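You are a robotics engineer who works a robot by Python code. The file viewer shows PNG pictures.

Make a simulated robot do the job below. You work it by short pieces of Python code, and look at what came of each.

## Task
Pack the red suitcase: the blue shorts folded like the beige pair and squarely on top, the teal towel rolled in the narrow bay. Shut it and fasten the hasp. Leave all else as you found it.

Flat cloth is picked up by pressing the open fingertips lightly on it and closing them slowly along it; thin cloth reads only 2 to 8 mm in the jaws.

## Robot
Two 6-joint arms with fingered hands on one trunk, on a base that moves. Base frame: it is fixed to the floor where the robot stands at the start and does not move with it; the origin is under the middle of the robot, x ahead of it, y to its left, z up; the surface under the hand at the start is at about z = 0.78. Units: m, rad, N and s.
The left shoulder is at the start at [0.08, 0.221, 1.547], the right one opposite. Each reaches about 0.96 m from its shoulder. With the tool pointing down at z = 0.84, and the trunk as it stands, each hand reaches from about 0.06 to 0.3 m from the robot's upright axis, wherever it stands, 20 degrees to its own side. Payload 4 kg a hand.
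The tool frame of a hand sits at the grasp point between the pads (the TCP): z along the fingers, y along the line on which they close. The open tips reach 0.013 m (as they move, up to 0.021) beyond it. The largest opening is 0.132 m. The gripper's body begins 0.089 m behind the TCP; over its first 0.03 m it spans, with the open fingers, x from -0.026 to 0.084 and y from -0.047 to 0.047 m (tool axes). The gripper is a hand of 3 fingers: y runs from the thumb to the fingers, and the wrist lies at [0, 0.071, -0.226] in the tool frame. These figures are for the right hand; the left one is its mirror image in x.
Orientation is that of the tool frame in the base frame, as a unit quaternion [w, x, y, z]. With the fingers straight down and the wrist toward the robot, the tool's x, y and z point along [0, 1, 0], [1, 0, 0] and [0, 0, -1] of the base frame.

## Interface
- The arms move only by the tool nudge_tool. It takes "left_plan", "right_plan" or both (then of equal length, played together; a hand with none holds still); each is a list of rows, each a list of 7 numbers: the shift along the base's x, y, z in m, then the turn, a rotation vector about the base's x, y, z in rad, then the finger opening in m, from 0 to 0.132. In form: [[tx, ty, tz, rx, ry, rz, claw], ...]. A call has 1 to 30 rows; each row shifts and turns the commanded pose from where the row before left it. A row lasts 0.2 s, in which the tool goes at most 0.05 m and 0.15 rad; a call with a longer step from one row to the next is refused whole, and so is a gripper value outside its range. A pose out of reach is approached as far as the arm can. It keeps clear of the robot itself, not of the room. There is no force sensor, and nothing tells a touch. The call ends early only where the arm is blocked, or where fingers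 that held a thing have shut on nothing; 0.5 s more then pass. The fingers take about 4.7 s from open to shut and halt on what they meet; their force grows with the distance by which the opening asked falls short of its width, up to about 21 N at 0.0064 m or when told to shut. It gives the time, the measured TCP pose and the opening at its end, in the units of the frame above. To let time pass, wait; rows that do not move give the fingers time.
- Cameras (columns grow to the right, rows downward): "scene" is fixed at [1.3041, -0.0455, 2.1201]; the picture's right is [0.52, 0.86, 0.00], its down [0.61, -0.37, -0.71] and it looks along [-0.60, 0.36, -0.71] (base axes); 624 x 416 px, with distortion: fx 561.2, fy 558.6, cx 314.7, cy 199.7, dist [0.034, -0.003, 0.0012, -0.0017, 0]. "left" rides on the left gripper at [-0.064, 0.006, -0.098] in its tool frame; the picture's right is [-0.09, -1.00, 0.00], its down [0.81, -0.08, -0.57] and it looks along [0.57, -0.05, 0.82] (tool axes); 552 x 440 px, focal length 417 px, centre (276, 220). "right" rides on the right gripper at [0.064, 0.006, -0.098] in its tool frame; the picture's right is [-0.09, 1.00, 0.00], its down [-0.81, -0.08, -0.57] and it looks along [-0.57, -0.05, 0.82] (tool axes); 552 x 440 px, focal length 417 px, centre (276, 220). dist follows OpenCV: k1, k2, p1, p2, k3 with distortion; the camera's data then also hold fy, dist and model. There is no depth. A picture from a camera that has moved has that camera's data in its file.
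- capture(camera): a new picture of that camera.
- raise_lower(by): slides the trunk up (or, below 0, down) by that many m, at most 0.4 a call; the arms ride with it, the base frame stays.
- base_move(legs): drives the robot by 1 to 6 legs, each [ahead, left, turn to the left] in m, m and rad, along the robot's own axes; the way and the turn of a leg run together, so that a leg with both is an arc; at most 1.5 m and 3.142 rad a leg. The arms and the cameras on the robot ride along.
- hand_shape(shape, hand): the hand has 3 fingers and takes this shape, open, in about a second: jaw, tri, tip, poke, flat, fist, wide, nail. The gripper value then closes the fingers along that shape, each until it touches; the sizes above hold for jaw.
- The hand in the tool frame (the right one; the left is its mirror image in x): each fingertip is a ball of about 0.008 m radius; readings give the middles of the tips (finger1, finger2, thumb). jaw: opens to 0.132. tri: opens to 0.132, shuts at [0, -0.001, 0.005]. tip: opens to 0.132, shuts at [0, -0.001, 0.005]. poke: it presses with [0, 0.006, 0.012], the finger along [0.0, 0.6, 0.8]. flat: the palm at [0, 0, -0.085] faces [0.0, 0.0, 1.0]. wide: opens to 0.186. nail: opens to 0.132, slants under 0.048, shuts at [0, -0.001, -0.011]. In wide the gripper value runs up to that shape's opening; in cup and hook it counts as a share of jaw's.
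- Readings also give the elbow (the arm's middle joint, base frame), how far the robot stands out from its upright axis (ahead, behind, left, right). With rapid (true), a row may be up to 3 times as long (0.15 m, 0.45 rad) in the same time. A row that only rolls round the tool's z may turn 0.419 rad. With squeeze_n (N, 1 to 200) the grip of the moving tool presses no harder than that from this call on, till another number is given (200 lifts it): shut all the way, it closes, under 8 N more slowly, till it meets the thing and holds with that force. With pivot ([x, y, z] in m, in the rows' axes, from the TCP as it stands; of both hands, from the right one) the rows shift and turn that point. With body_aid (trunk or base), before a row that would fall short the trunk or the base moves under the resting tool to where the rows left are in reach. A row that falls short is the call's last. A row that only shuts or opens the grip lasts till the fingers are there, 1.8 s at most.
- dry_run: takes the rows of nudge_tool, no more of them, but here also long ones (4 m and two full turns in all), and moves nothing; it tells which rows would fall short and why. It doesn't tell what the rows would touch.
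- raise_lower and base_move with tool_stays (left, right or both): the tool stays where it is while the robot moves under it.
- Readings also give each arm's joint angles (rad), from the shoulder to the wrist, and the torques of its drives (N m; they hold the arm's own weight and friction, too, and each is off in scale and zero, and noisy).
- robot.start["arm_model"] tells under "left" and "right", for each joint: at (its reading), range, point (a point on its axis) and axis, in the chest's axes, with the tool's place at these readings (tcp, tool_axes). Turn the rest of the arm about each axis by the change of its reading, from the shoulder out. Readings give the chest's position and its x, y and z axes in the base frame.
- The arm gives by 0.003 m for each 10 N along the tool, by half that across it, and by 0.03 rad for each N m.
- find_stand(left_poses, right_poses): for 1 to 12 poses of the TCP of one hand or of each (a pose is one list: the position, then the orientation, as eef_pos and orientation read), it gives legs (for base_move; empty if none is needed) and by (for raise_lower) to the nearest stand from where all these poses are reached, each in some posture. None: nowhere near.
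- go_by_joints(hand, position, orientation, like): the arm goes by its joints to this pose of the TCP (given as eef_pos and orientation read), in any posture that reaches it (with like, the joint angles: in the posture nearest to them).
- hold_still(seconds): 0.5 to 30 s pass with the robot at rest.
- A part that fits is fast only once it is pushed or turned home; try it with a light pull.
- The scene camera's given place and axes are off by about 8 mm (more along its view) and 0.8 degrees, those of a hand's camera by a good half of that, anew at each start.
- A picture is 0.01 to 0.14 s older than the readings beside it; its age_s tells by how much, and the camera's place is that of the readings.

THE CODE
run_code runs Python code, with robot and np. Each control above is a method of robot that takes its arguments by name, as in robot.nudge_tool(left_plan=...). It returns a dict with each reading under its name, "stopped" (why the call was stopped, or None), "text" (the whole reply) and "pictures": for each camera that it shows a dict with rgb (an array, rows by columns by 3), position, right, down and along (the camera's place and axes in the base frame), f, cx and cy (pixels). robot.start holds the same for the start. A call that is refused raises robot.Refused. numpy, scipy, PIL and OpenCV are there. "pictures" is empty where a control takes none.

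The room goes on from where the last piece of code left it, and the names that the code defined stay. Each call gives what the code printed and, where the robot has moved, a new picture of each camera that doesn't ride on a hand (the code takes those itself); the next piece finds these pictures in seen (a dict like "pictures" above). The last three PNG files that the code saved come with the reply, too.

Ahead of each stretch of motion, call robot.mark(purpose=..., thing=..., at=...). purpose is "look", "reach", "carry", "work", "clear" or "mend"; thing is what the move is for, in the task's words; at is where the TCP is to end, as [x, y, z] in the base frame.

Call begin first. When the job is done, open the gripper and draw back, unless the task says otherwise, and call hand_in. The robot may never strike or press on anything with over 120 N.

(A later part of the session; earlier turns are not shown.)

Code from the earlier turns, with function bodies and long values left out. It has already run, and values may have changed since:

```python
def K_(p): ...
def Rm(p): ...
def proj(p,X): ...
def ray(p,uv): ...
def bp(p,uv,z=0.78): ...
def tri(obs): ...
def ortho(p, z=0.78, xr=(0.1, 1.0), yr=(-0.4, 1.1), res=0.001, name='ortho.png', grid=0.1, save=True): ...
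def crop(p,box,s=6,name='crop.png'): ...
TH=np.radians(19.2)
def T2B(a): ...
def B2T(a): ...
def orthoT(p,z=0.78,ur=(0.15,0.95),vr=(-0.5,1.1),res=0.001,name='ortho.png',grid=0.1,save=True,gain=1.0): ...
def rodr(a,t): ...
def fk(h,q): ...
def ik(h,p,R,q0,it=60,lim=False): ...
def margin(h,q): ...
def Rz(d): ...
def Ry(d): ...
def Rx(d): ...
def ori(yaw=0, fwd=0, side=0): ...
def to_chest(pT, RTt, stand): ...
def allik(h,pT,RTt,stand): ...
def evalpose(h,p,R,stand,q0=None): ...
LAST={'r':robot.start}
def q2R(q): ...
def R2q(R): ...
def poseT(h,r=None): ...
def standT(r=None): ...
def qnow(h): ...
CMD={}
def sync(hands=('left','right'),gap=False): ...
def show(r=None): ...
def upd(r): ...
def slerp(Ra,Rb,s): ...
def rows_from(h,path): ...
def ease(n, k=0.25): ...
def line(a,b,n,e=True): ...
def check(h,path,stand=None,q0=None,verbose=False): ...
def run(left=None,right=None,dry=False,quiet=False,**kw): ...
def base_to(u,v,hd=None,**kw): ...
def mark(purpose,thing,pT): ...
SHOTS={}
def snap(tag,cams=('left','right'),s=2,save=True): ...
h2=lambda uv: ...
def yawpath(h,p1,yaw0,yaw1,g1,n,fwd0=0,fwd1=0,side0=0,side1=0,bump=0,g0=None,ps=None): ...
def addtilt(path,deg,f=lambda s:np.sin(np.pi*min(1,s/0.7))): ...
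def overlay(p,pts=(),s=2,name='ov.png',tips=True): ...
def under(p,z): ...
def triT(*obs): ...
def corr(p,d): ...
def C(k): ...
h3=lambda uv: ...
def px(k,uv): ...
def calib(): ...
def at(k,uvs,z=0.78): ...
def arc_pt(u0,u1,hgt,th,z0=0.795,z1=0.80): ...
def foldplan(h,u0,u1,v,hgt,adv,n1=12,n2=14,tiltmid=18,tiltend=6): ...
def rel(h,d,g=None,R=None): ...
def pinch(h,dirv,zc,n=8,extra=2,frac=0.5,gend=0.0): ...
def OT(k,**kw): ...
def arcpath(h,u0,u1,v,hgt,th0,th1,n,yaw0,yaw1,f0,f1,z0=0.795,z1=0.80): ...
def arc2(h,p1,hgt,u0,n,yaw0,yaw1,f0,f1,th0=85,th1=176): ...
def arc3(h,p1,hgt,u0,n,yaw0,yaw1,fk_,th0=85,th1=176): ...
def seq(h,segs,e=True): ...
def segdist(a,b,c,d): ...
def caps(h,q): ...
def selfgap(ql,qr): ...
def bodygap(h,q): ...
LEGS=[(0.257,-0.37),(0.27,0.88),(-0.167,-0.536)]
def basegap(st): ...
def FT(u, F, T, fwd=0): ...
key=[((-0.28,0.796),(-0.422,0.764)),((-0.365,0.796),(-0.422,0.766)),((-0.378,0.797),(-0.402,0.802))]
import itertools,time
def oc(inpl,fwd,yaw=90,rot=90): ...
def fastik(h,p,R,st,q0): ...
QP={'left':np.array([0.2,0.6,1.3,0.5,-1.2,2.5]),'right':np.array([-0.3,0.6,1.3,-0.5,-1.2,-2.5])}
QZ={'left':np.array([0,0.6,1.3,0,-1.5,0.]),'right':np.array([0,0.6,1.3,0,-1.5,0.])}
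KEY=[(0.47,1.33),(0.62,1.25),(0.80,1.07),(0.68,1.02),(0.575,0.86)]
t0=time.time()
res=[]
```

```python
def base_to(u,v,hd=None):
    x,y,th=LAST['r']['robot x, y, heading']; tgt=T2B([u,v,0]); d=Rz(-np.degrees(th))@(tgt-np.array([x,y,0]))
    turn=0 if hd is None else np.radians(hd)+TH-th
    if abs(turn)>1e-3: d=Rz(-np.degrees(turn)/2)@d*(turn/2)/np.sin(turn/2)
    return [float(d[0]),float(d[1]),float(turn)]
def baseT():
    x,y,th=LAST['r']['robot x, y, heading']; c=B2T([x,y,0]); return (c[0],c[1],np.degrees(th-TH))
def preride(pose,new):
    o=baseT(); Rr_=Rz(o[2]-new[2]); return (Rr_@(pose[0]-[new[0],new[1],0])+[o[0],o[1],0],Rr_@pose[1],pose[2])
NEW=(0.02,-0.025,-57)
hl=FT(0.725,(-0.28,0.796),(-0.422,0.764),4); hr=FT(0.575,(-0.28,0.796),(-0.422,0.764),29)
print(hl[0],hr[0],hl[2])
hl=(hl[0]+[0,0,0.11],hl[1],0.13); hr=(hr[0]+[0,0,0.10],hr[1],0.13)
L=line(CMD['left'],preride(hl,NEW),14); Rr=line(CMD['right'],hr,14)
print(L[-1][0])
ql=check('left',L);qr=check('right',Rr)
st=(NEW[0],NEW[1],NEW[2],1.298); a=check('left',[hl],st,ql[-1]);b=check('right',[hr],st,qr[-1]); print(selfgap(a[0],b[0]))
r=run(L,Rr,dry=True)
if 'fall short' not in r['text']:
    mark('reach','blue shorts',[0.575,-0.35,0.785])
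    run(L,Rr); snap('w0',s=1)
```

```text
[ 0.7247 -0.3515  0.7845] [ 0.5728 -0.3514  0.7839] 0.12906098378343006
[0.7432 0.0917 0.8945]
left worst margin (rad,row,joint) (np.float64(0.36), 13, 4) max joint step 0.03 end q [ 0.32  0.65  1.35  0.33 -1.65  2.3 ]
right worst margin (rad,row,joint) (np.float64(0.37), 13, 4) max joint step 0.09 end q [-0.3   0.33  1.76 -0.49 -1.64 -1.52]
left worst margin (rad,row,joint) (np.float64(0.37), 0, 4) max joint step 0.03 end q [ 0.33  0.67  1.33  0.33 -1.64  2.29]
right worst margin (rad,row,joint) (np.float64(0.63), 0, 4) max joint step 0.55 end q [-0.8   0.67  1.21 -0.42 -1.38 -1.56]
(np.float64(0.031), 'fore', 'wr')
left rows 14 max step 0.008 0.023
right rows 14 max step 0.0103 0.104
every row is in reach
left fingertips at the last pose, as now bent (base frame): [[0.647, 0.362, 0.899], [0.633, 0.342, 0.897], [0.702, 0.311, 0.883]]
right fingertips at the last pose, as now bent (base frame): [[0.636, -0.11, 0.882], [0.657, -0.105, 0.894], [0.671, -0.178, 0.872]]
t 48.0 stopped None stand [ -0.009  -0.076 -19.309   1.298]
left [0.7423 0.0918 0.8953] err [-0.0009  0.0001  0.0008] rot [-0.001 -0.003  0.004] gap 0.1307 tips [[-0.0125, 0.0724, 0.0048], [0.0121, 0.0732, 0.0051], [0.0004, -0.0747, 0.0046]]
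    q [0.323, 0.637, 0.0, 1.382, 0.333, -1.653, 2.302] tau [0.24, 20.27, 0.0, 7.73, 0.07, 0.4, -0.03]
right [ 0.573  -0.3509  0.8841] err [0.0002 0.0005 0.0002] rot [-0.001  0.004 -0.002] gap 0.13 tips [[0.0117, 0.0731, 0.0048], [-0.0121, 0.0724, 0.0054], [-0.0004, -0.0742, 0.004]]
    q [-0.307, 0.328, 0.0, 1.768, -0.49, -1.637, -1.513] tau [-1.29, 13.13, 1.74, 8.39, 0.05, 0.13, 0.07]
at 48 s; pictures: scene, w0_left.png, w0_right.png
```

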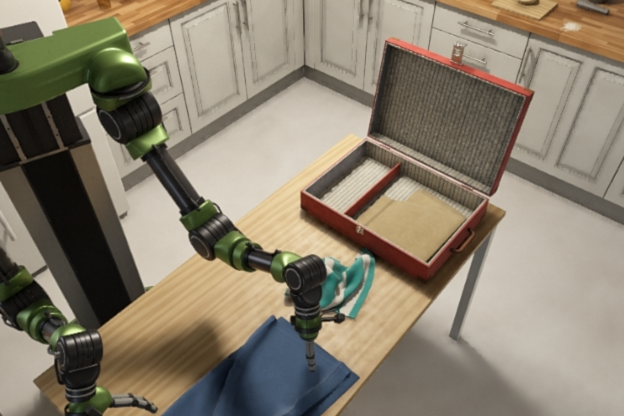

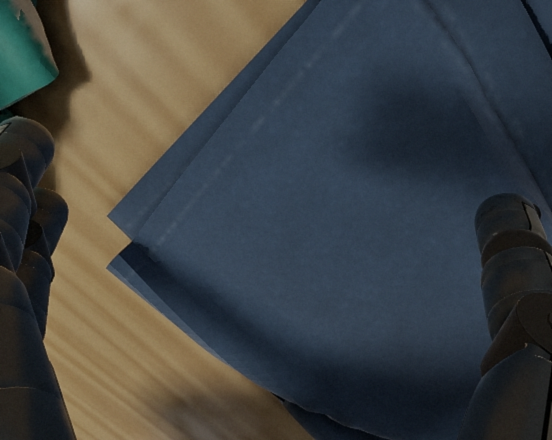

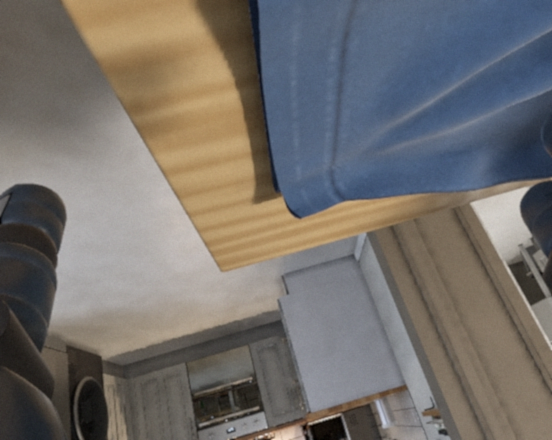

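```python
leg=base_to(*NEW); print(leg)
mark('reach','blue shorts',[0.725,-0.35,0.785])
r=upd(robot.base_move(legs=[leg],tool_stays='right')); CMD['left']=hl; show(); print(r['text'][-200:]); sync(); snap('w1')
print(selfgap(qnow('left'),qnow('right')))
```

```text
[-0.007147821872426386, 0.0655585947258507, -0.6567344572538566]
t 53.7 stopped None stand [  0.025  -0.024 -56.761   1.298]
left [ 0.7229 -0.3479  0.895 ] err [-0.0018  0.0036  0.0005] rot [-0.002 -0.001  0.006] gap 0.1307 tips [[-0.0125, 0.0724, 0.0048], [0.0121, 0.0732, 0.0051], [0.0004, -0.0747, 0.0046]]
    q [0.321, 0.635, 0.0, 1.384, 0.332, -1.653, 2.302] tau [-0.38, 20.36, 0.32, 6.49, 0.1, 0.32, 0.04]
right [ 0.574  -0.3513  0.8841] err [0.0012 0.0001 0.0002] rot [-0.     0.001  0.002] gap 0.13 tips [[0.0117, 0.0731, 0.0048], [-0.0121, 0.0724, 0.0054], [-0.0004, -0.0742, 0.004]]
    q [-0.796, 0.646, 0.0, 1.25, -0.419, -1.388, -1.562] tau [-1.21, 19.49, 1.64, 8.52, 0.07, 0.25, 0.02]
ing: [0.0285, -0.012, -0.659]
stands out: [0.73, 0.29, 0.47, 0.32]
chest position: [0.0316, -0.0144, 1.2977]
chest axes: [[0.7927, -0.6096, -0.0031], [0.6096, 0.7927, -0.0018], [0.0036, -0.0005, 1.0]]
(np.float64(0.033), 'fore', 'wr')
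at 54 s; pictures: scene, w1_left.png, w1_right.png
```

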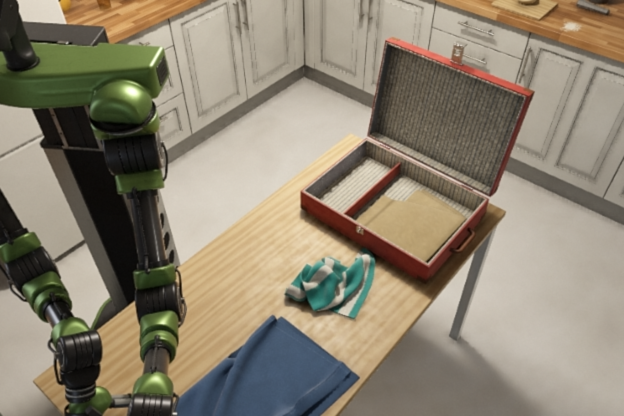

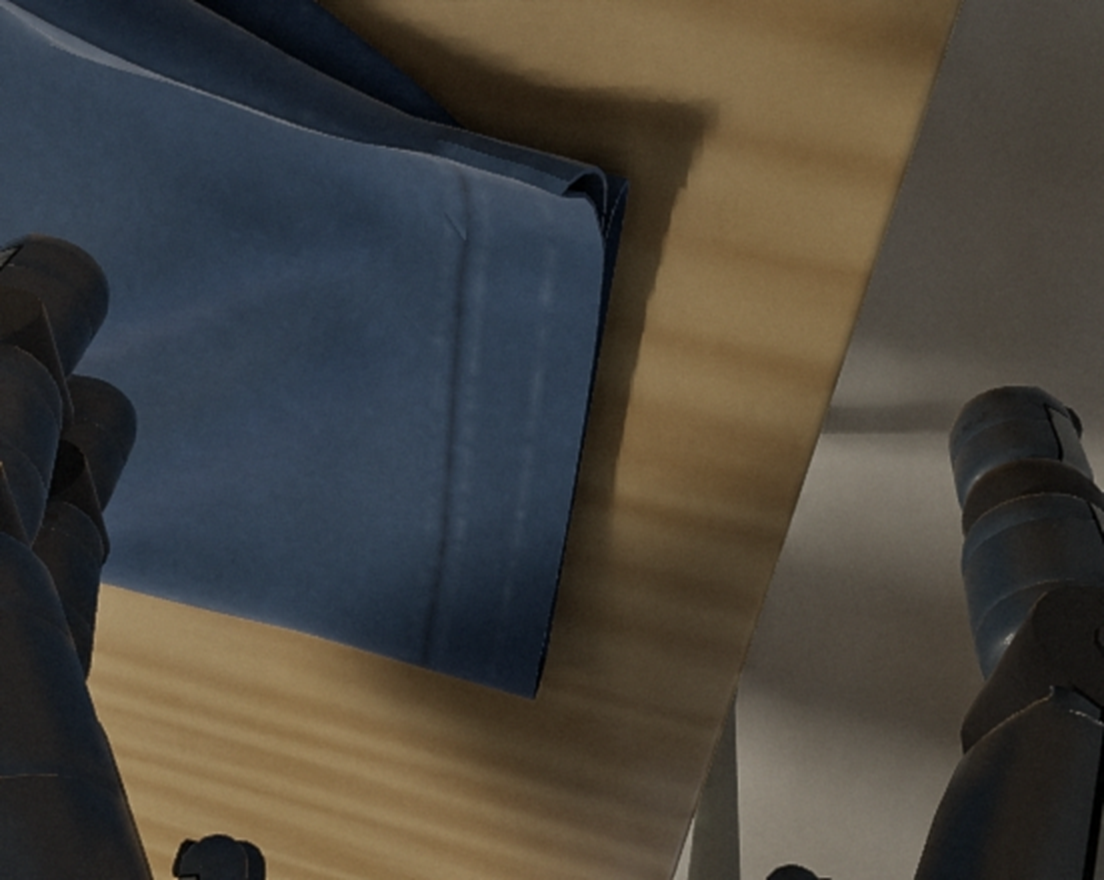

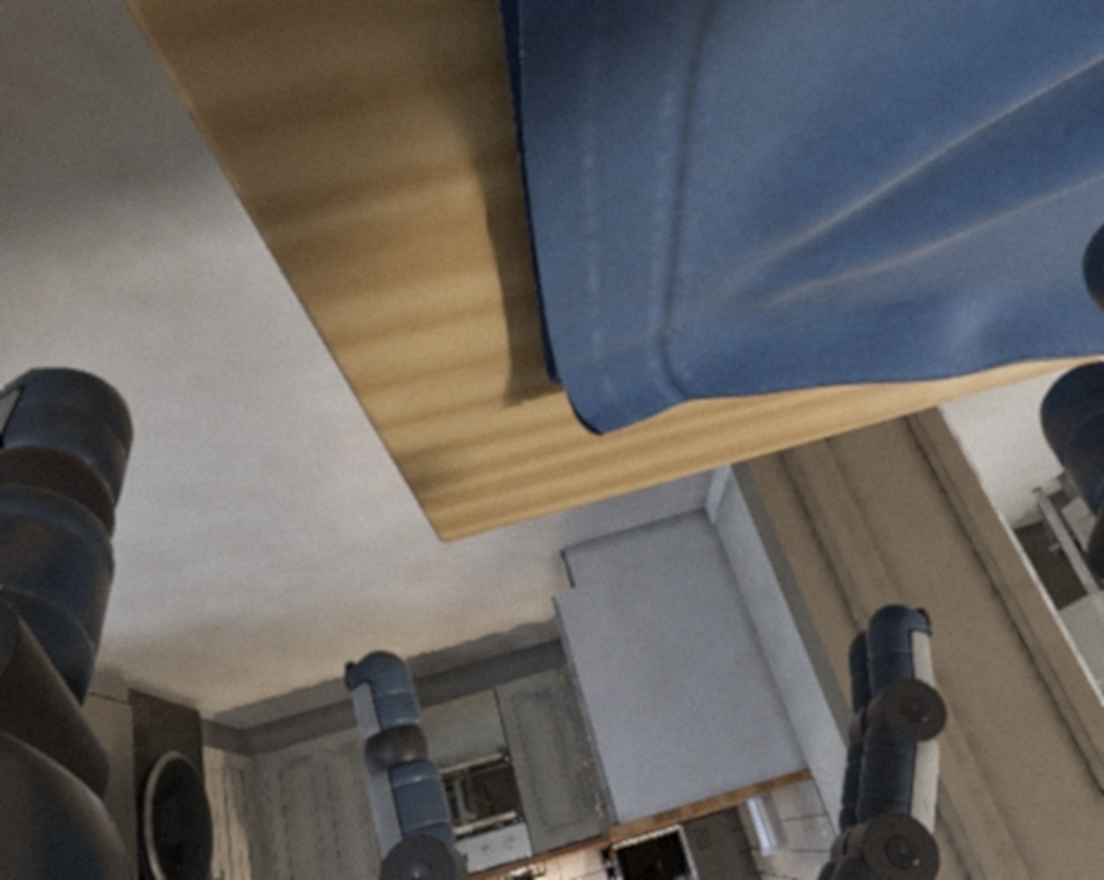

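```python
tp,tR=SHOTS['w1l']['tool']
for t in SHOTS['w1l']['tips']: print('left tip in right cam',(proj(C('w1r'),T2B(tp+tR@np.array(t)))[0]+.5)*2)
print('table end L',at('w1l',[(958,0),(830,400),(740,670),(670,878)]))
print('table end R',at('w1r',[(125,0),(290,280),(443,541),(945,405)]))
print('waist L',at('w1l',[(627,180),(590,400),(537,697),(105,583)],0.787))
print('waist R',at('w1r',[(500,0),(553,381),(600,433)],0.787))
def triC(*obs):
    X,e=tri([(C(k),px(k,uv)) for k,uv in obs]); print(B2T(X).round(4),e); return B2T(X)
triC(('w1l',(627,180)),('w1r',(553,381)),('f5r',(446,150)))
triC(('w1l',(565,195)),('w1r',(600,433)))
triC(('w1l',(537,697)),('f5l',(683,857)))
triC(('w1r',(443,541)),('f5r',(0,195)))
```

```text
left tip in right cam [868.9182 654.491 ]
left tip in right cam [892.8615 628.6063]
left tip in right cam [377.1037 675.5809]
table end L [[ 0.7835 -0.4104  0.78  ]
 [ 0.6826 -0.4097  0.78  ]
 [ 0.5751 -0.4079  0.78  ]
 [ 0.4504 -0.4055  0.78  ]]
table end R [[ 0.5701 -0.4086  0.78  ]
 [ 0.6545 -0.4087  0.78  ]
 [ 0.8717 -0.4096  0.78  ]
 [ 0.8819 -0.1347  0.78  ]]
waist L [[ 0.7355 -0.3442  0.787 ]
 [ 0.6717 -0.3429  0.787 ]
 [ 0.5459 -0.3394  0.787 ]
 [ 0.5508 -0.1633  0.787 ]]
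waist R [[ 0.5837 -0.3408  0.787 ]
 [ 0.7339 -0.3422  0.787 ]
 [ 0.7857 -0.3261  0.787 ]]
[ 0.7347 -0.3429  0.786 ] [[-2.4, 0.6], [-1.2, -0.3], [-1.3, 0.2]]
[ 0.7354 -0.3324  0.8112] [[-1.1, -0.1], [-0.7, 0.1]]
[ 0.56   -0.3407  0.7975] [[0.4, -2.5], [-0.6, 1.4]]
[ 0.8717 -0.4107  0.78  ] [[-1.1, 0.3], [1.4, 1.4]]
at 54 s; pictures: none, as the robot has not moved
```

```python
UL,UR,FL,FR=0.714,0.578,4,30
def FTl(F,T): return FT(UL,(F[0],F[1]+0.012*np.sin(np.radians(FL))),T,FL)
def FTr(F,T): return FT(UR,(F[0],F[1]+0.012*np.sin(np.radians(FR))),T,FR)
def tipsT(h,r=None):
    r=r or LAST['r']; p,R=poseT(h,r); return np.array([p+R@np.array(t) for t in r[h+'_fingertips']])
a=FTl((-0.281,0.7945),(-0.4245,0.766)); b=FTr((-0.282,0.7945),(-0.4245,0.766)); print(a[2],b[2])
L=line(CMD['left'],a,7);Rr=line(CMD['right'],b,7)
ql=check('left',L);qr=check('right',Rr);print(selfgap(ql[-1],qr[-1]))
r=run(L,Rr,dry=True)
if 'fall short' not in r['text']:
    run(L,Rr); snap('w2'); print(tipsT('left'),tipsT('right'))
```

```text
0.12996813348674713 0.1301168475994488
left worst margin (rad,row,joint) (np.float64(0.38), 0, 4) max joint step 0.05 end q [ 0.31  0.56  1.18  0.35 -1.39  2.22]
right worst margin (rad,row,joint) (np.float64(0.64), 0, 4) max joint step 0.05 end q [-0.78  0.63  0.99 -0.43 -1.13 -1.44]
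(np.float64(0.035), 'fore', 'wr')
left rows 7 max step 0.0188 0.003
right rows 7 max step 0.0165 0.004
every row is in reach
left fingertips at the last pose, as now bent (base frame): [[0.778, -0.027, 0.796], [0.755, -0.034, 0.794], [0.814, -0.167, 0.766]]
right fingertips at the last pose, as now bent (base frame): [[0.628, -0.078, 0.794], [0.649, -0.074, 0.806], [0.685, -0.211, 0.767]]
t 55.6 stopped None stand [  0.025  -0.024 -56.748   1.298]
left [ 0.713  -0.3531  0.7851] err [-0.0007  0.     -0.0001] rot [ 0.004 -0.003 -0.003] gap 0.1307 tips [[-0.0125, 0.0724, 0.0048], [0.0121, 0.0732, 0.0051], [0.0004, -0.0747, 0.0046]]
    q [0.309, 0.55, 0.0, 1.203, 0.346, -1.388, 2.217] tau [-0.86, 19.46, 0.05, 7.01, 0.28, 0.43, -0.1]
right [ 0.5751 -0.3538  0.7873] err [-0.0006 -0.0001  0.0001] rot [ 0.003  0.002 -0.   ] gap 0.13 tips [[0.0117, 0.0731, 0.0048], [-0.0121, 0.0724, 0.0054], [-0.0004, -0.0742, 0.004]]
    q [-0.785, 0.62, 0.0, 1.009, -0.431, -1.133, -1.443] tau [-0.97, 19.0, 1.71, 8.44, 0.01, 0.3, 0.05]
[[ 0.726  -0.2815  0.7961]
 [ 0.7015 -0.2802  0.7942]
 [ 0.7128 -0.4253  0.7654]] [[ 0.5674 -0.2804  0.795 ]
 [ 0.5884 -0.2838  0.8059]
 [ 0.5774 -0.4251  0.7664]]
at 56 s; pictures: scene, w2_left.png, w2_right.png
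```

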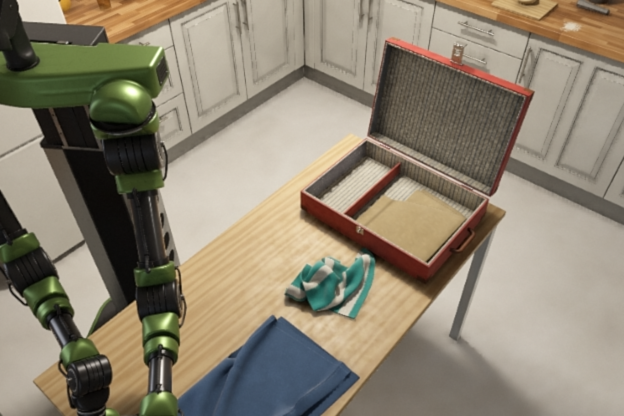

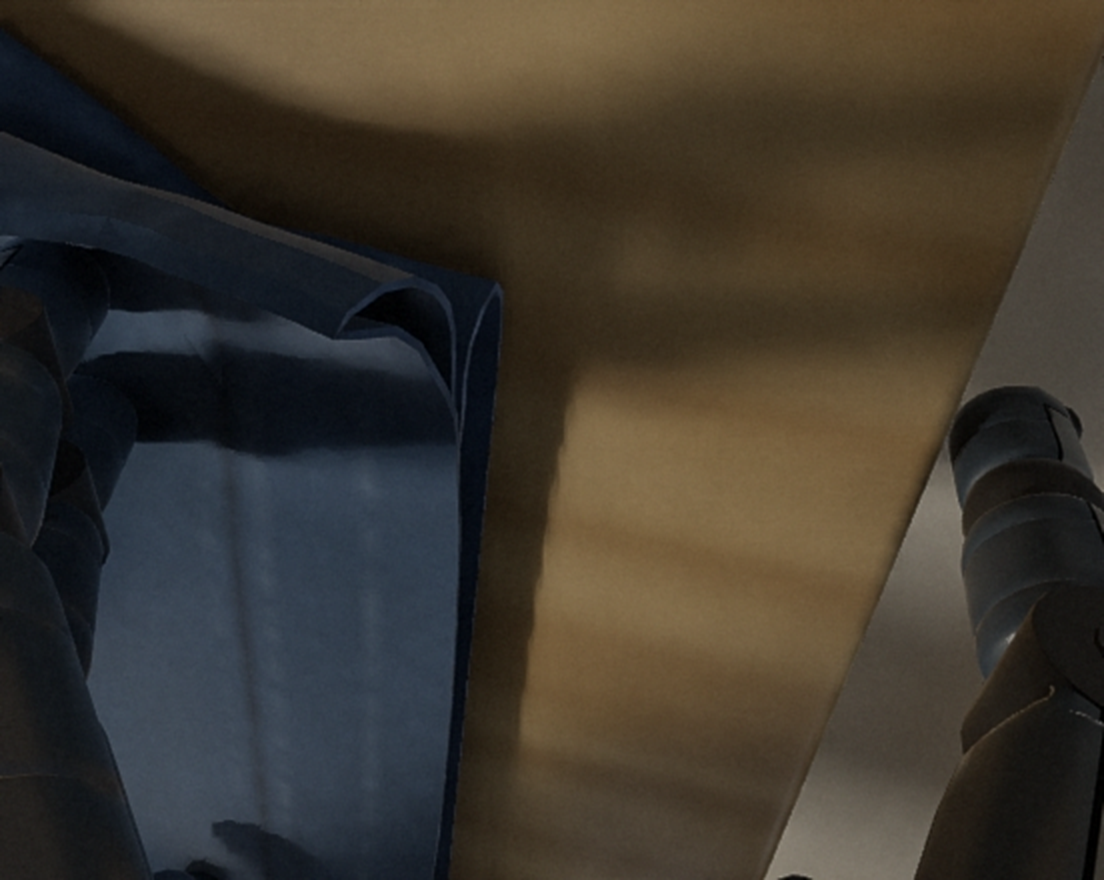

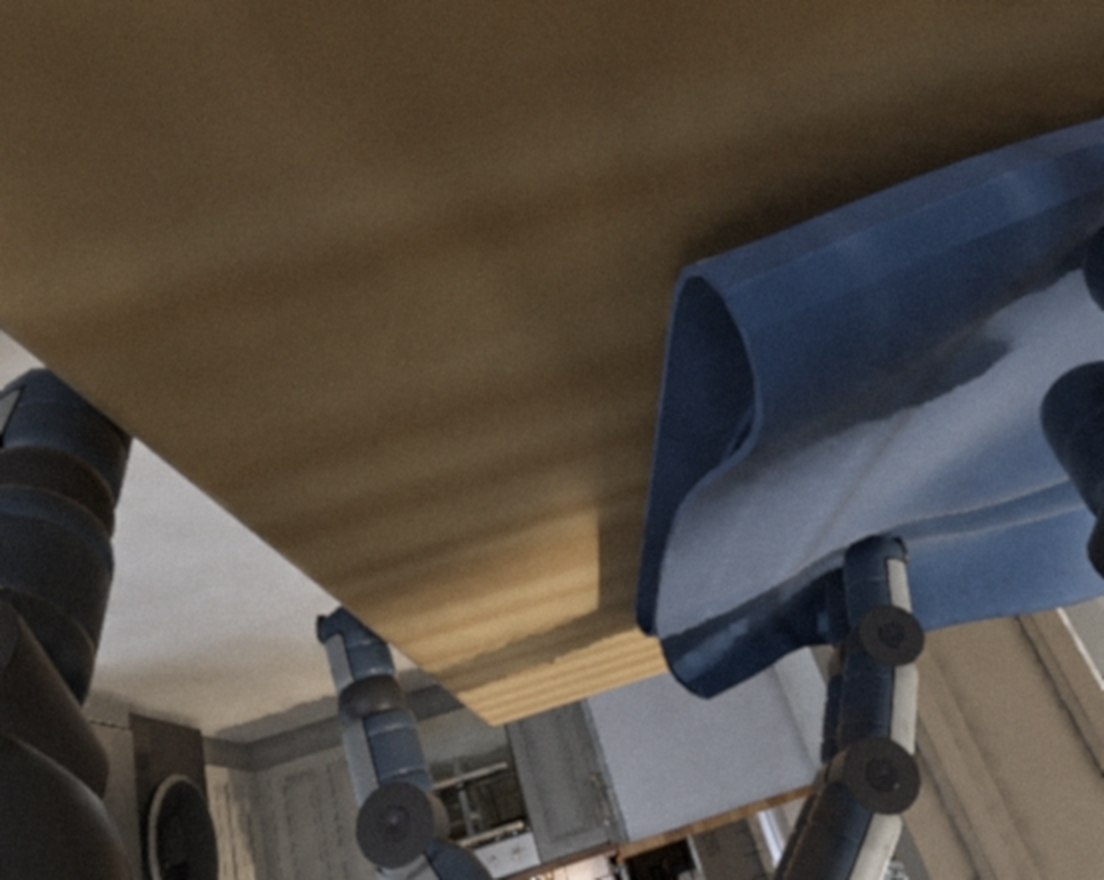

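```python
def ftpath(f,keys):
    out=[]
    for (F0,T0),(F1,T1),n in keys:
        for i in range(n):
            s=(i+1)/n; out.append(f(np.array(F0)*(1-s)+np.array(F1)*s,np.array(T0)*(1-s)+np.array(T1)*s))
    return out
k0=((-0.282,0.7945),(-0.4245,0.766)); k1=((-0.282,0.7922),(-0.4245,0.765)); k2=((-0.325,0.7922),(-0.4245,0.765))
L=ftpath(FTl,[(k0,k1,1),(k1,k2,9)]);Rr=ftpath(FTr,[(k0,k1,1),(k1,k2,9)])
mark('work','blue shorts',[0.714,-0.40,0.795])
run(L,Rr); snap('w3'); print(tipsT('left'),tipsT('right'))
```

```text
t 58.2 stopped None stand [  0.024  -0.024 -56.745   1.298]
left [ 0.7133 -0.3749  0.7844] err [-0.0004  0.0006  0.0009] rot [ 0.003  0.    -0.001] gap 0.0874 tips [[-0.0114, 0.0505, 0.0062], [0.0118, 0.0533, 0.0039], [0.0003, -0.0509, 0.0051]]
    q [0.26, 0.639, 0.0, 1.051, 0.279, -1.365, 2.255] tau [-1.53, 20.81, 0.18, 6.69, 0.44, 0.5, -0.01]
right [ 0.5754 -0.3753  0.786 ] err [-0.0004  0.0002  0.0005] rot [ 0.003 -0.001  0.001] gap 0.0865 tips [[0.0116, 0.0558, 0.0055], [-0.0123, 0.0498, 0.0052], [0.0001, -0.0509, 0.0044]]
    q [-0.723, 0.654, 0.0, 0.946, -0.323, -1.101, -1.499] tau [-0.35, 18.51, 1.77, 7.83, -0.04, 0.18, -0.09]
[[ 0.7251 -0.3249  0.793 ]
 [ 0.7018 -0.3224  0.7945]
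 [ 0.7133 -0.4225  0.7655]] [[ 0.568  -0.3191  0.7938]
 [ 0.5886 -0.3286  0.8035]
 [ 0.5775 -0.4223  0.7661]]
at 58 s; pictures: scene, w3_left.png, w3_right.png
```

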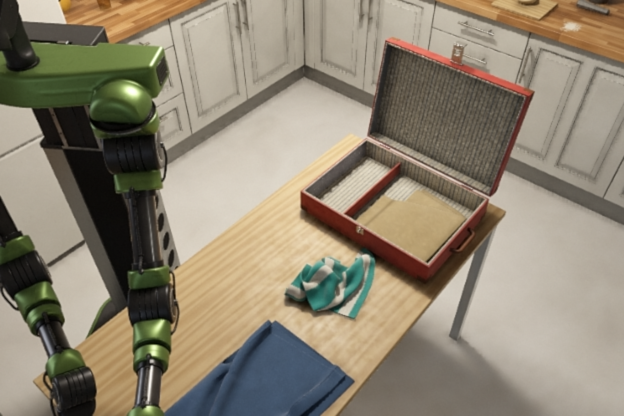

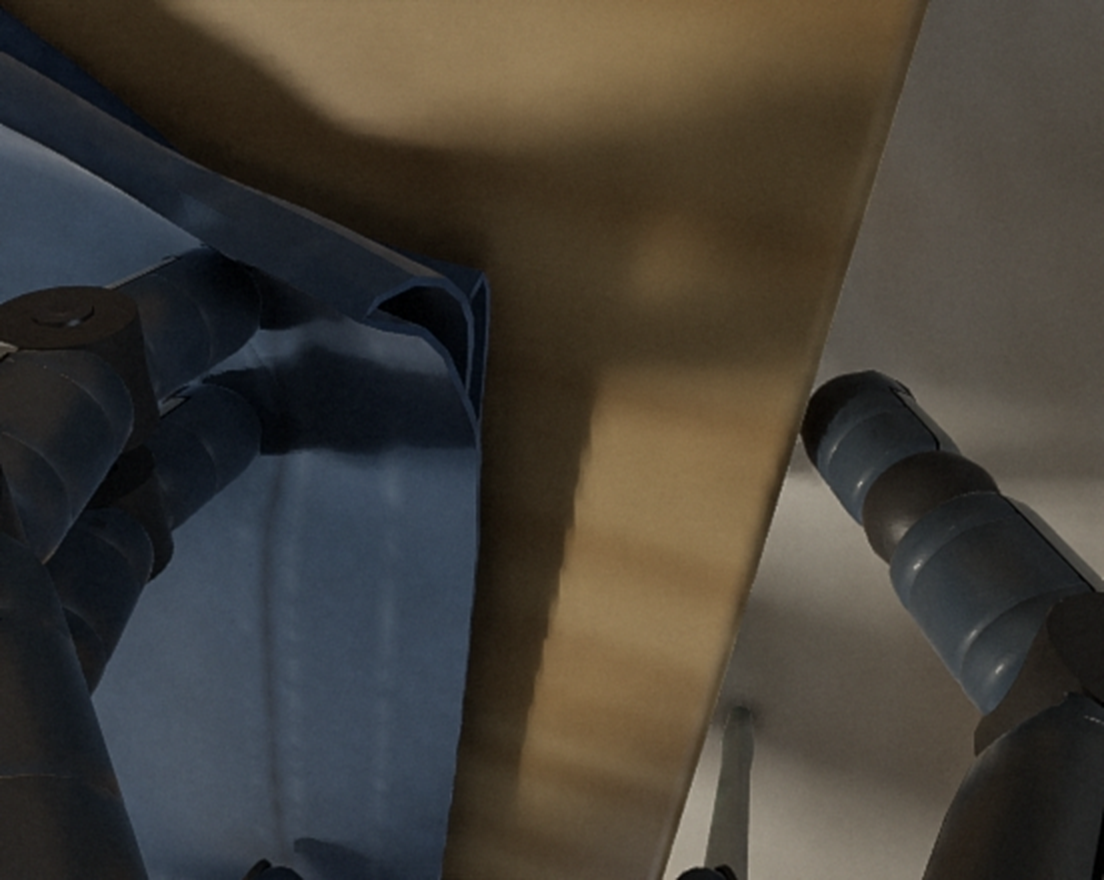

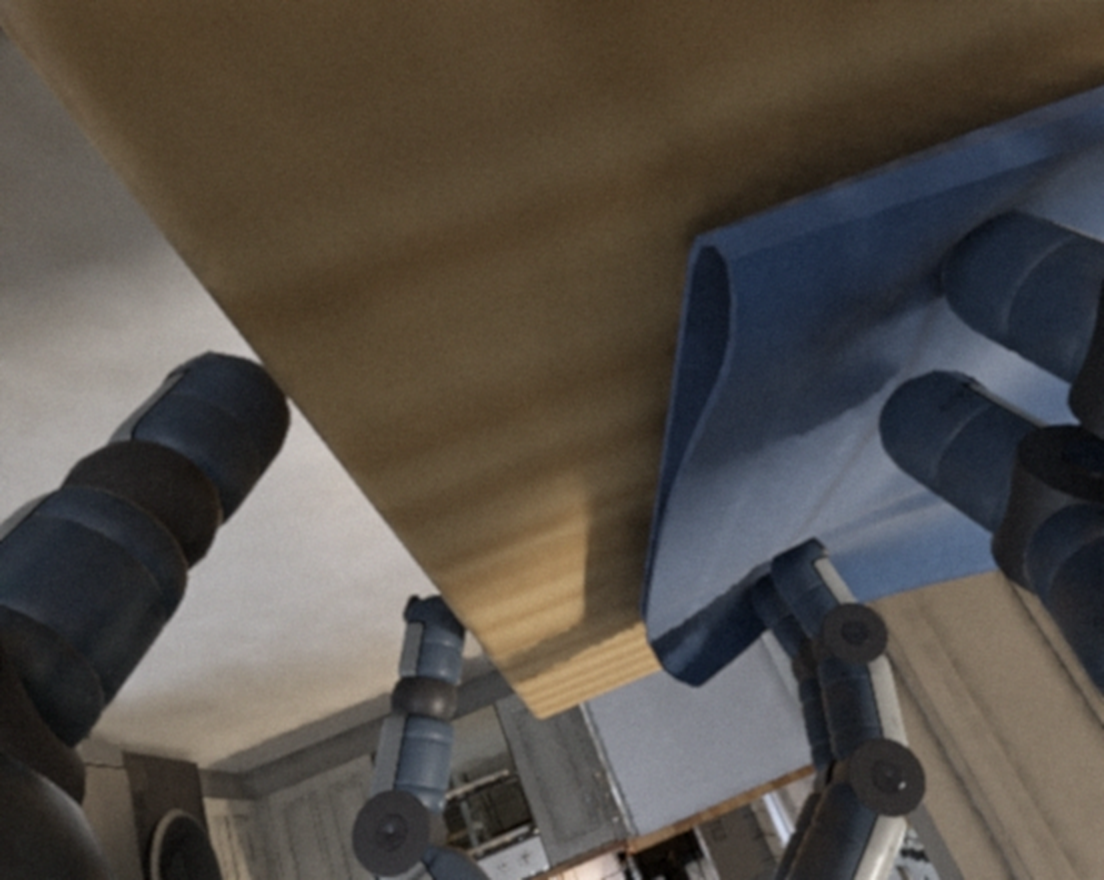

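```python
print('w2',at('w2l',[(500,290),(478,600),(450,870)],0.784),at('w2r',[(680,285),(660,450),(640,610)],0.782))
print('w3',at('w3l',[(488,280),(478,560),(443,870)],0.784),at('w3r',[(692,250),(665,440),(643,610)],0.782))
print('seam',at('w2l',[(228,480)],0.787),at('w3l',[(272,500)],0.787))
snap('w3',('scene',),save=False)
OT('w3s',z=0.785,ur=(0.4,0.95),vr=(-0.45,0.3),res=0.0008,name='a.png',grid=0.05,gain=1.5)
```

```text
w2 [[ 0.7324 -0.3449  0.784 ]
 [ 0.6747 -0.3447  0.784 ]
 [ 0.5939 -0.3425  0.784 ]] [[ 0.5622 -0.339   0.782 ]
 [ 0.6121 -0.3397  0.782 ]
 [ 0.7305 -0.3416  0.782 ]]
w3 [[ 0.7337 -0.3647  0.784 ]
 [ 0.6836 -0.3659  0.784 ]
 [ 0.5921 -0.3624  0.784 ]] [[ 0.5561 -0.359   0.782 ]
 [ 0.6089 -0.3601  0.782 ]
 [ 0.7332 -0.3619  0.782 ]]
seam [[ 0.6921 -0.3009  0.787 ]] [[ 0.6877 -0.3288  0.787 ]]
at 58 s; pictures: a.png
```

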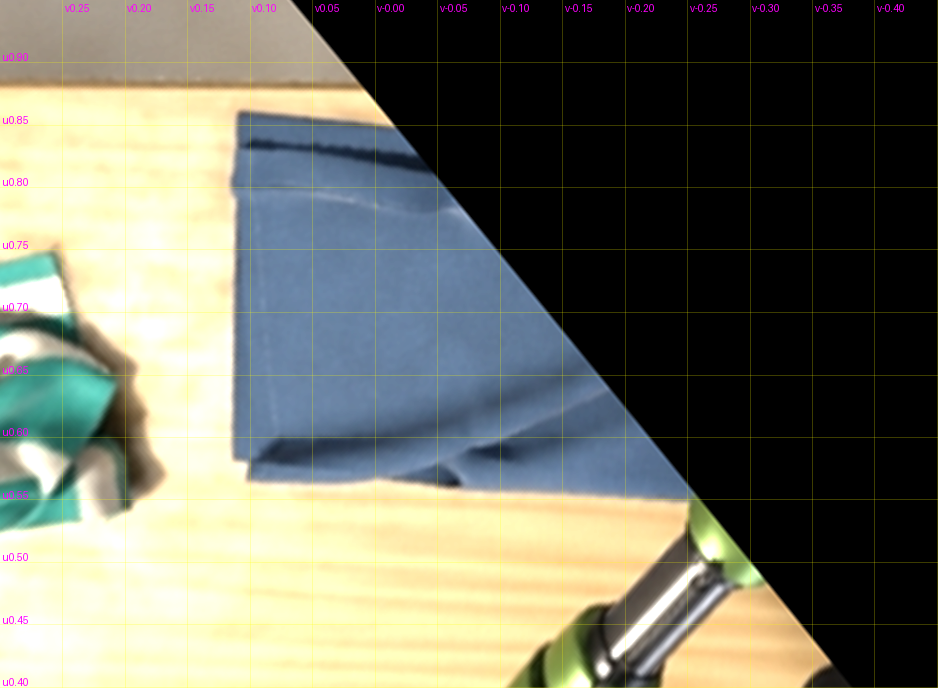

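```python
k3=((-0.325,0.7905),(-0.4255,0.765)); k4=((-0.358,0.7905),(-0.4265,0.766))
L=ftpath(FTl,[(k2,k3,1),(k3,k4,6)]);Rr=ftpath(FTr,[(k2,k3,1),(k3,k4,6)])
run(L,Rr); snap('w4'); print(tipsT('left'),tipsT('right'))
```

```text
t 60.3 stopped None stand [  0.024  -0.024 -56.745   1.298]
left [ 0.7134 -0.3936  0.7844] err [-0.0003 -0.0003  0.0013] rot [ 0.003 -0.003 -0.001] gap 0.0611 tips [[-0.0128, 0.0382, 0.0051], [0.0114, 0.042, 0.005], [0.0002, -0.0382, 0.0042]]
    q [0.215, 0.735, 0.0, 0.881, 0.208, -1.332, 2.288] tau [-0.65, 21.51, 0.49, 6.03, 0.37, 0.58, -0.04]
right [ 0.5753 -0.3929  0.7862] err [-0.0005  0.0004  0.0012] rot [ 0.004 -0.    -0.002] gap 0.0584 tips [[0.0117, 0.0422, 0.0047], [-0.0123, 0.0357, 0.0059], [-0.001, -0.036, 0.0043]]
    q [-0.663, 0.698, 0.0, 0.866, -0.201, -1.08, -1.56] tau [-0.04, 19.34, 1.61, 7.94, 0.04, 0.22, -0.11]
[[ 0.7265 -0.3564  0.7939]
 [ 0.7024 -0.3522  0.7936]
 [ 0.7136 -0.4279  0.7671]] [[ 0.5676 -0.3504  0.7945]
 [ 0.5889 -0.3608  0.8018]
 [ 0.5782 -0.4245  0.7685]]
at 60 s; pictures: scene, w4_left.png, w4_right.png
```

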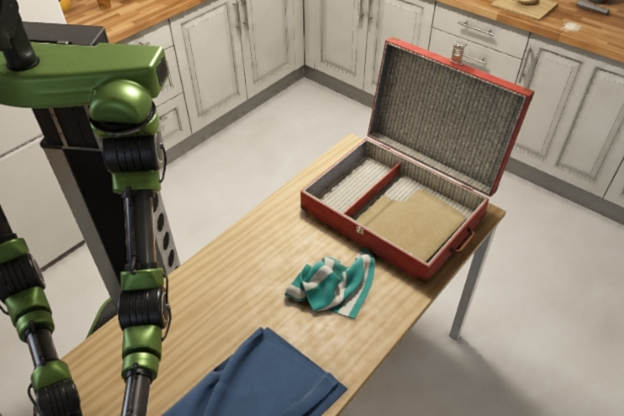

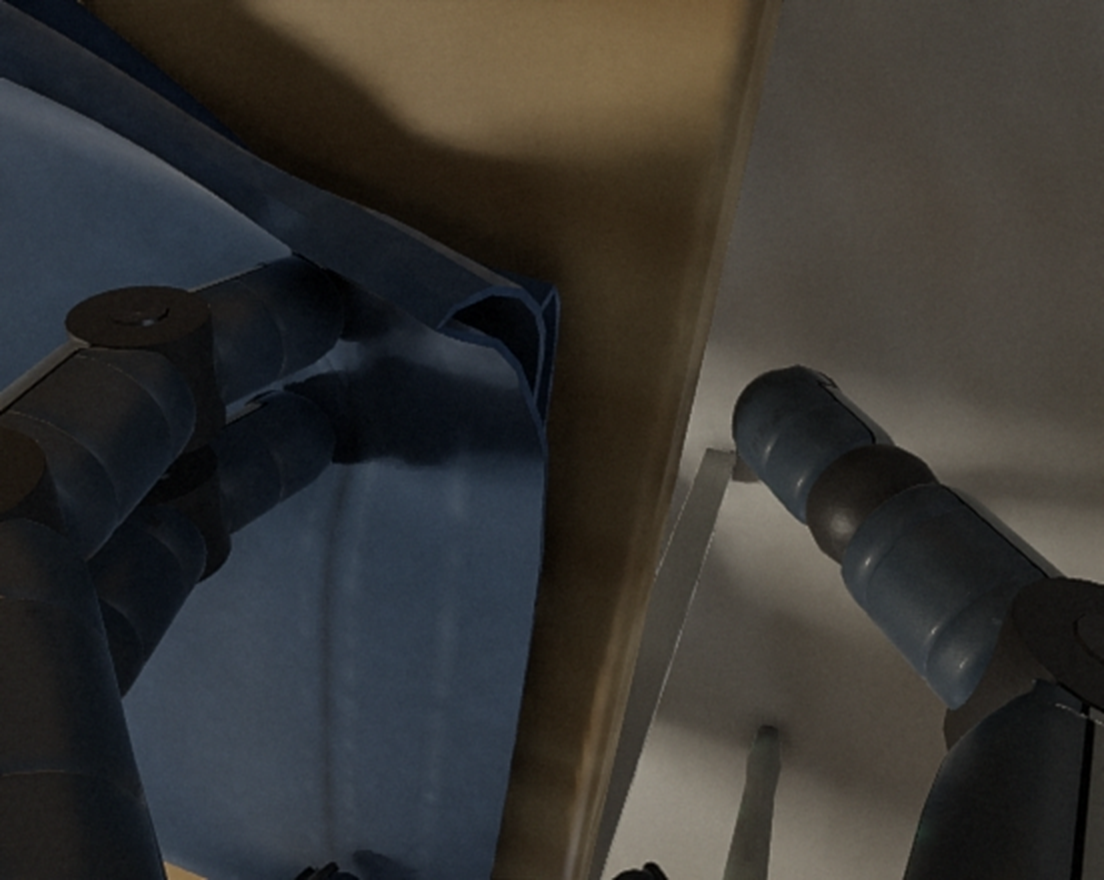

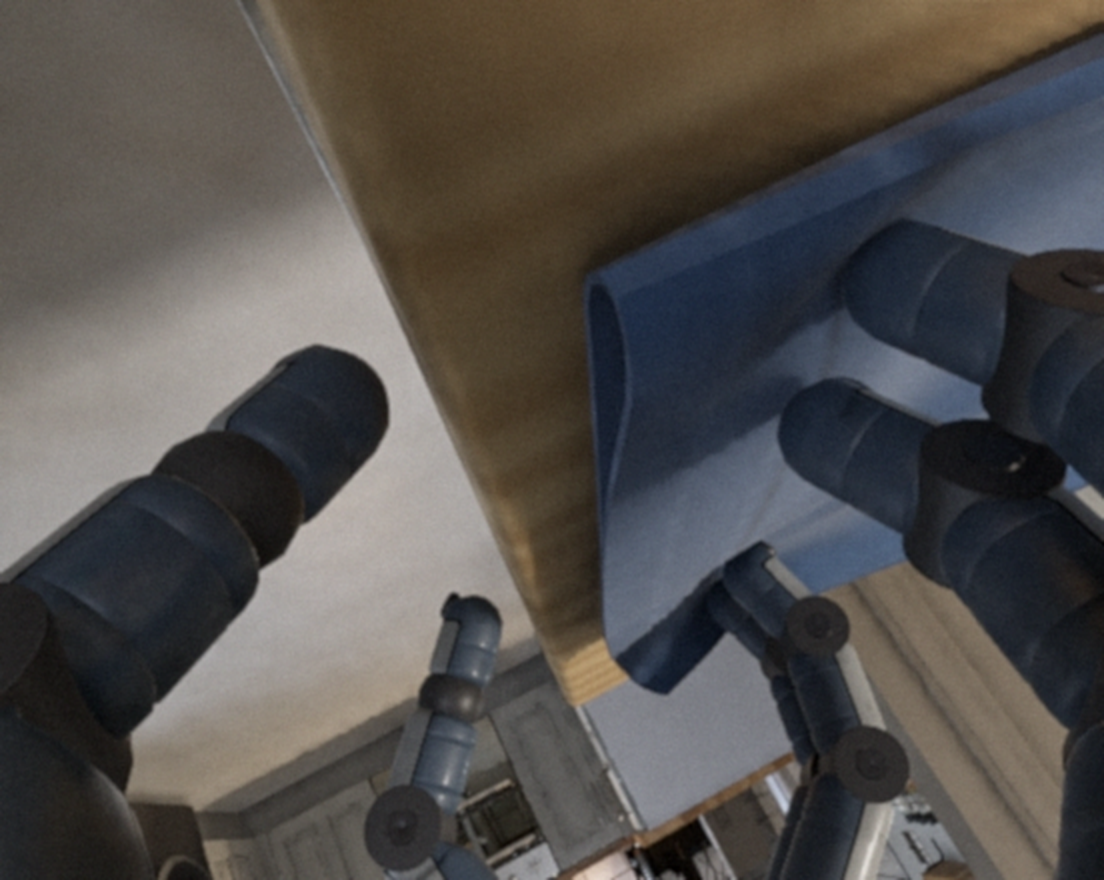

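```python
k5=((-0.355,0.801),(-0.4265,0.767)); k6=((-0.338,0.800),(-0.4265,0.766)); k7=((-0.335,0.7905),(-0.4265,0.765)); k8=((-0.384,0.7905),(-0.4265,0.767))
ks=[(k4,k5,1),(k5,k6,3),(k6,k7,2),(k7,k8,9)]
L=ftpath(FTl,ks);Rr=ftpath(FTr,ks)
ql=check('left',L);qr=check('right',Rr);print(selfgap(ql[-1],qr[-1]))
r=run(L,Rr,dry=True)
if 'fall short' not in r['text']:
    run(L,Rr); snap('w5'); print(tipsT('left'),tipsT('right'))
```

```text
left row 14 unreachable 0.0015
left worst margin (rad,row,joint) (np.float64(0.24), 14, 2) max joint step 0.25 end q [ 0.16  1.04  0.28  0.09 -1.15  2.33]
right worst margin (rad,row,joint) (np.float64(0.59), 14, 2) max joint step 0.1 end q [-0.58  0.82  0.62  0.02 -1.02 -1.66]
(np.float64(0.079), 'fore', 'wr')
left rows 15 max step 0.0057 0.099
right rows 15 max step 0.0058 0.091
every row is in reach
left fingertips at the last pose, as now bent (base frame): [[0.807, -0.112, 0.799], [0.783, -0.117, 0.799], [0.818, -0.179, 0.761]]
right fingertips at the last pose, as now bent (base frame): [[0.656, -0.16, 0.801], [0.68, -0.165, 0.807], [0.688, -0.22, 0.763]]
t 64.0 stopped None stand [  0.025  -0.024 -56.745   1.298]
left [ 0.7142 -0.4076  0.7834] err [ 0.0005 -0.0006  0.0001] rot [ 0.002 -0.003 -0.001] gap 0.0337 tips [[-0.0114, 0.0259, 0.0048], [0.0116, 0.0281, 0.0056], [-0.001, -0.0231, 0.0044]]
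    q [0.159, 0.988, 0.0, 0.377, 0.08, -1.194, 2.339] tau [-1.26, 24.24, -0.04, 5.85, 0.32, 0.7, -0.16]
right [ 0.5759 -0.4067  0.7855] err [0.0001 0.0004 0.0003] rot [-0.003  0.003 -0.003] gap 0.0363 tips [[0.0123, 0.0294, 0.0051], [-0.0111, 0.0247, 0.0043], [-0.0004, -0.0248, 0.0039]]
    q [-0.588, 0.798, 0.0, 0.667, 0.009, -1.038, -1.651] tau [-0.56, 20.72, 1.75, 7.85, 0.33, 0.19, -0.11]
[[ 0.7259 -0.3832  0.7929]
 [ 0.703  -0.3801  0.7918]
 [ 0.7155 -0.4255  0.7681]] [[ 0.5679 -0.3765  0.7935]
 [ 0.5878 -0.3875  0.801 ]
 [ 0.5781 -0.4253  0.7688]]
at 64 s; pictures: scene, w5_left.png, w5_right.png
```

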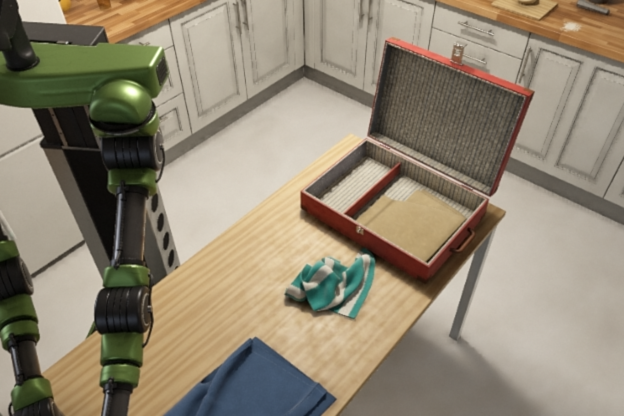

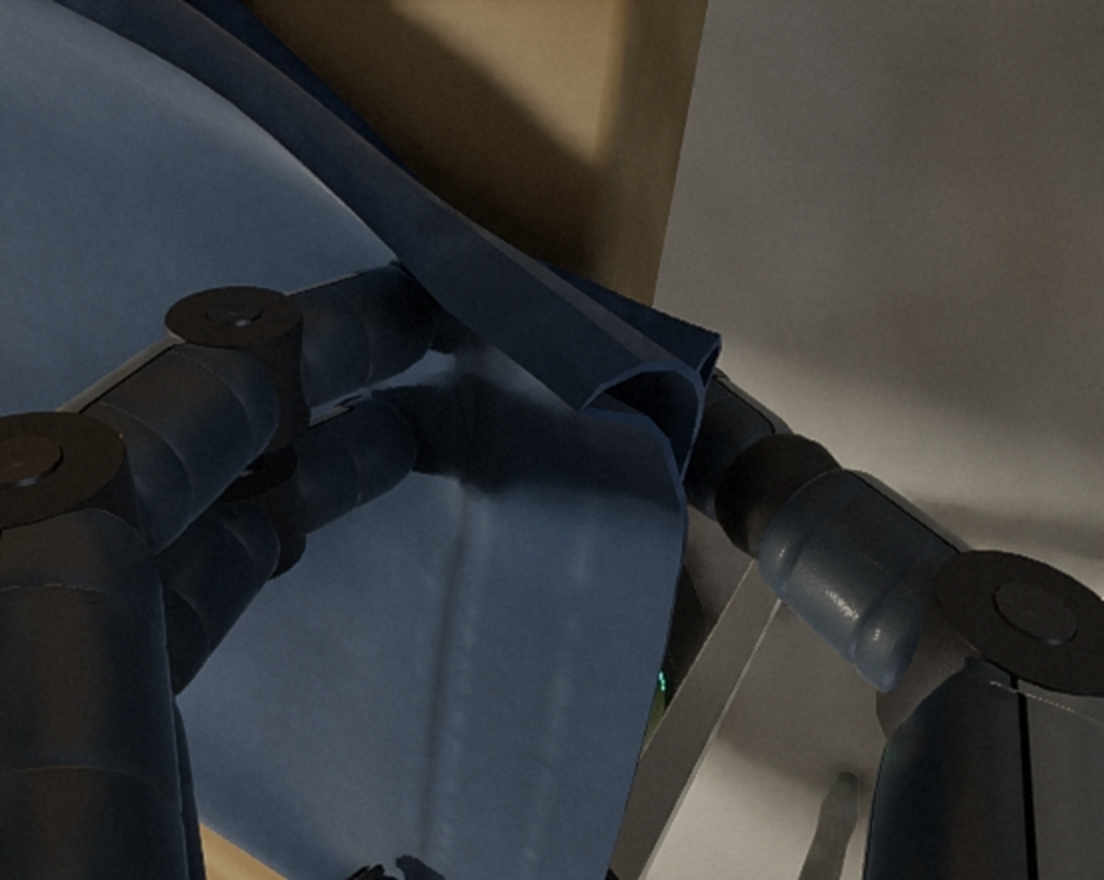

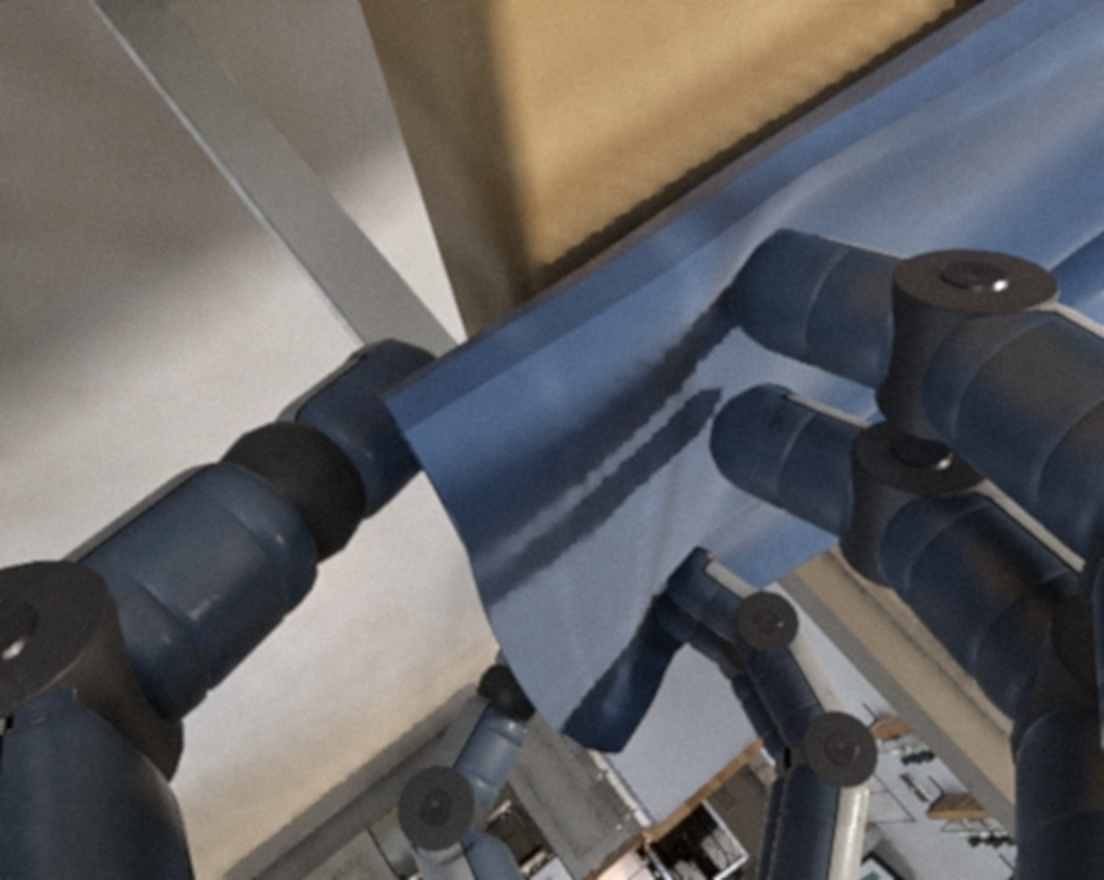

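```python
k9=((-0.387,0.791),(-0.425,0.784)); k10=((-0.390,0.7915),(-0.418,0.792)); k11=((-0.394,0.794),(-0.4105,0.7945))
ks=[(k8,k9,3),(k9,k10,2)]
L=ftpath(FTl,ks);Rr=ftpath(FTr,ks)
for path in (L,Rr):
    p,R,g=path[-1]; path+=[(p+[0,0.001,0.001],R,0.006),(p+[0,0.002,0.002],R,0.0),(p+[0,0.002,0.002],R,0.0),(p+[0,0.002,0.002],R,0.0)]
print([round(x[2],4) for x in L],[round(x[2],4) for x in Rr])
ql=check('left',L);qr=check('right',Rr);print(selfgap(ql[-1],qr[-1]))
r=run(L,Rr,dry=True)
if 'fall short' not in r['text']:
    run(L,Rr); snap('w6'); print(tipsT('left'),tipsT('right'))
```

```text
[np.float64(0.0286), np.float64(0.0252), np.float64(0.0223), np.float64(0.0168), np.float64(0.0115), 0.006, 0.0, 0.0, 0.0] [np.float64(0.031), np.float64(0.0271), np.float64(0.0237), np.float64(0.0178), np.float64(0.012), 0.006, 0.0, 0.0, 0.0]
left worst margin (rad,row,joint) (np.float64(0.6), 0, 2) max joint step 0.25 end q [ 0.3   0.57  1.17  0.5  -1.27  2.2 ]
right worst margin (rad,row,joint) (np.float64(0.69), 0, 2) max joint step 0.12 end q [-0.72  0.66  0.97 -0.44 -1.1  -1.51]
(np.float64(0.062), 'fore', 'wr')
left rows 9 max step 0.0031 0.122
right rows 9 max step 0.003 0.108
every row is in reach
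left fingertips at the last pose, as now bent (base frame): [[0.809, -0.118, 0.795], [0.786, -0.124, 0.793], [0.811, -0.16, 0.797]]
right fingertips at the last pose, as now bent (base frame): [[0.659, -0.165, 0.796], [0.68, -0.163, 0.808], [0.686, -0.213, 0.793]]
t 66.4 stopped None stand [  0.024  -0.024 -56.748   1.298]
left [ 0.713  -0.4011  0.7995] err [-0.0007  0.0005  0.0008] rot [0.003 0.    0.001] gap 0.0122 tips [[-0.0118, 0.0122, 0.0042], [0.0109, 0.0113, 0.0035], [-0.0002, -0.0056, -0.0009]]
    q [0.304, 0.562, 0.0, 1.197, 0.496, -1.274, 2.204] tau [-0.57, 19.61, -0.23, 6.44, 0.41, 0.55, -0.02]
right [ 0.5758 -0.4018  0.8018] err [0.     0.0005 0.0011] rot [ 0.002 -0.003 -0.003] gap 0.0122 tips [[0.0118, 0.0107, 0.0038], [-0.0121, 0.0086, 0.0038], [0.0003, -0.0077, 0.0004]]
    q [-0.723, 0.651, 0.0, 0.99, -0.443, -1.105, -1.504] tau [-0.43, 17.27, 1.64, 7.91, -0.08, -0.03, -0.2]
[[ 0.725  -0.3888  0.7963]
 [ 0.7023 -0.3897  0.7954]
 [ 0.7131 -0.4067  0.8003]] [[ 0.5675 -0.3895  0.7948]
 [ 0.5882 -0.3939  0.8062]
 [ 0.5757 -0.4093  0.7998]]
at 66 s; pictures: scene, w6_left.png, w6_right.png
```

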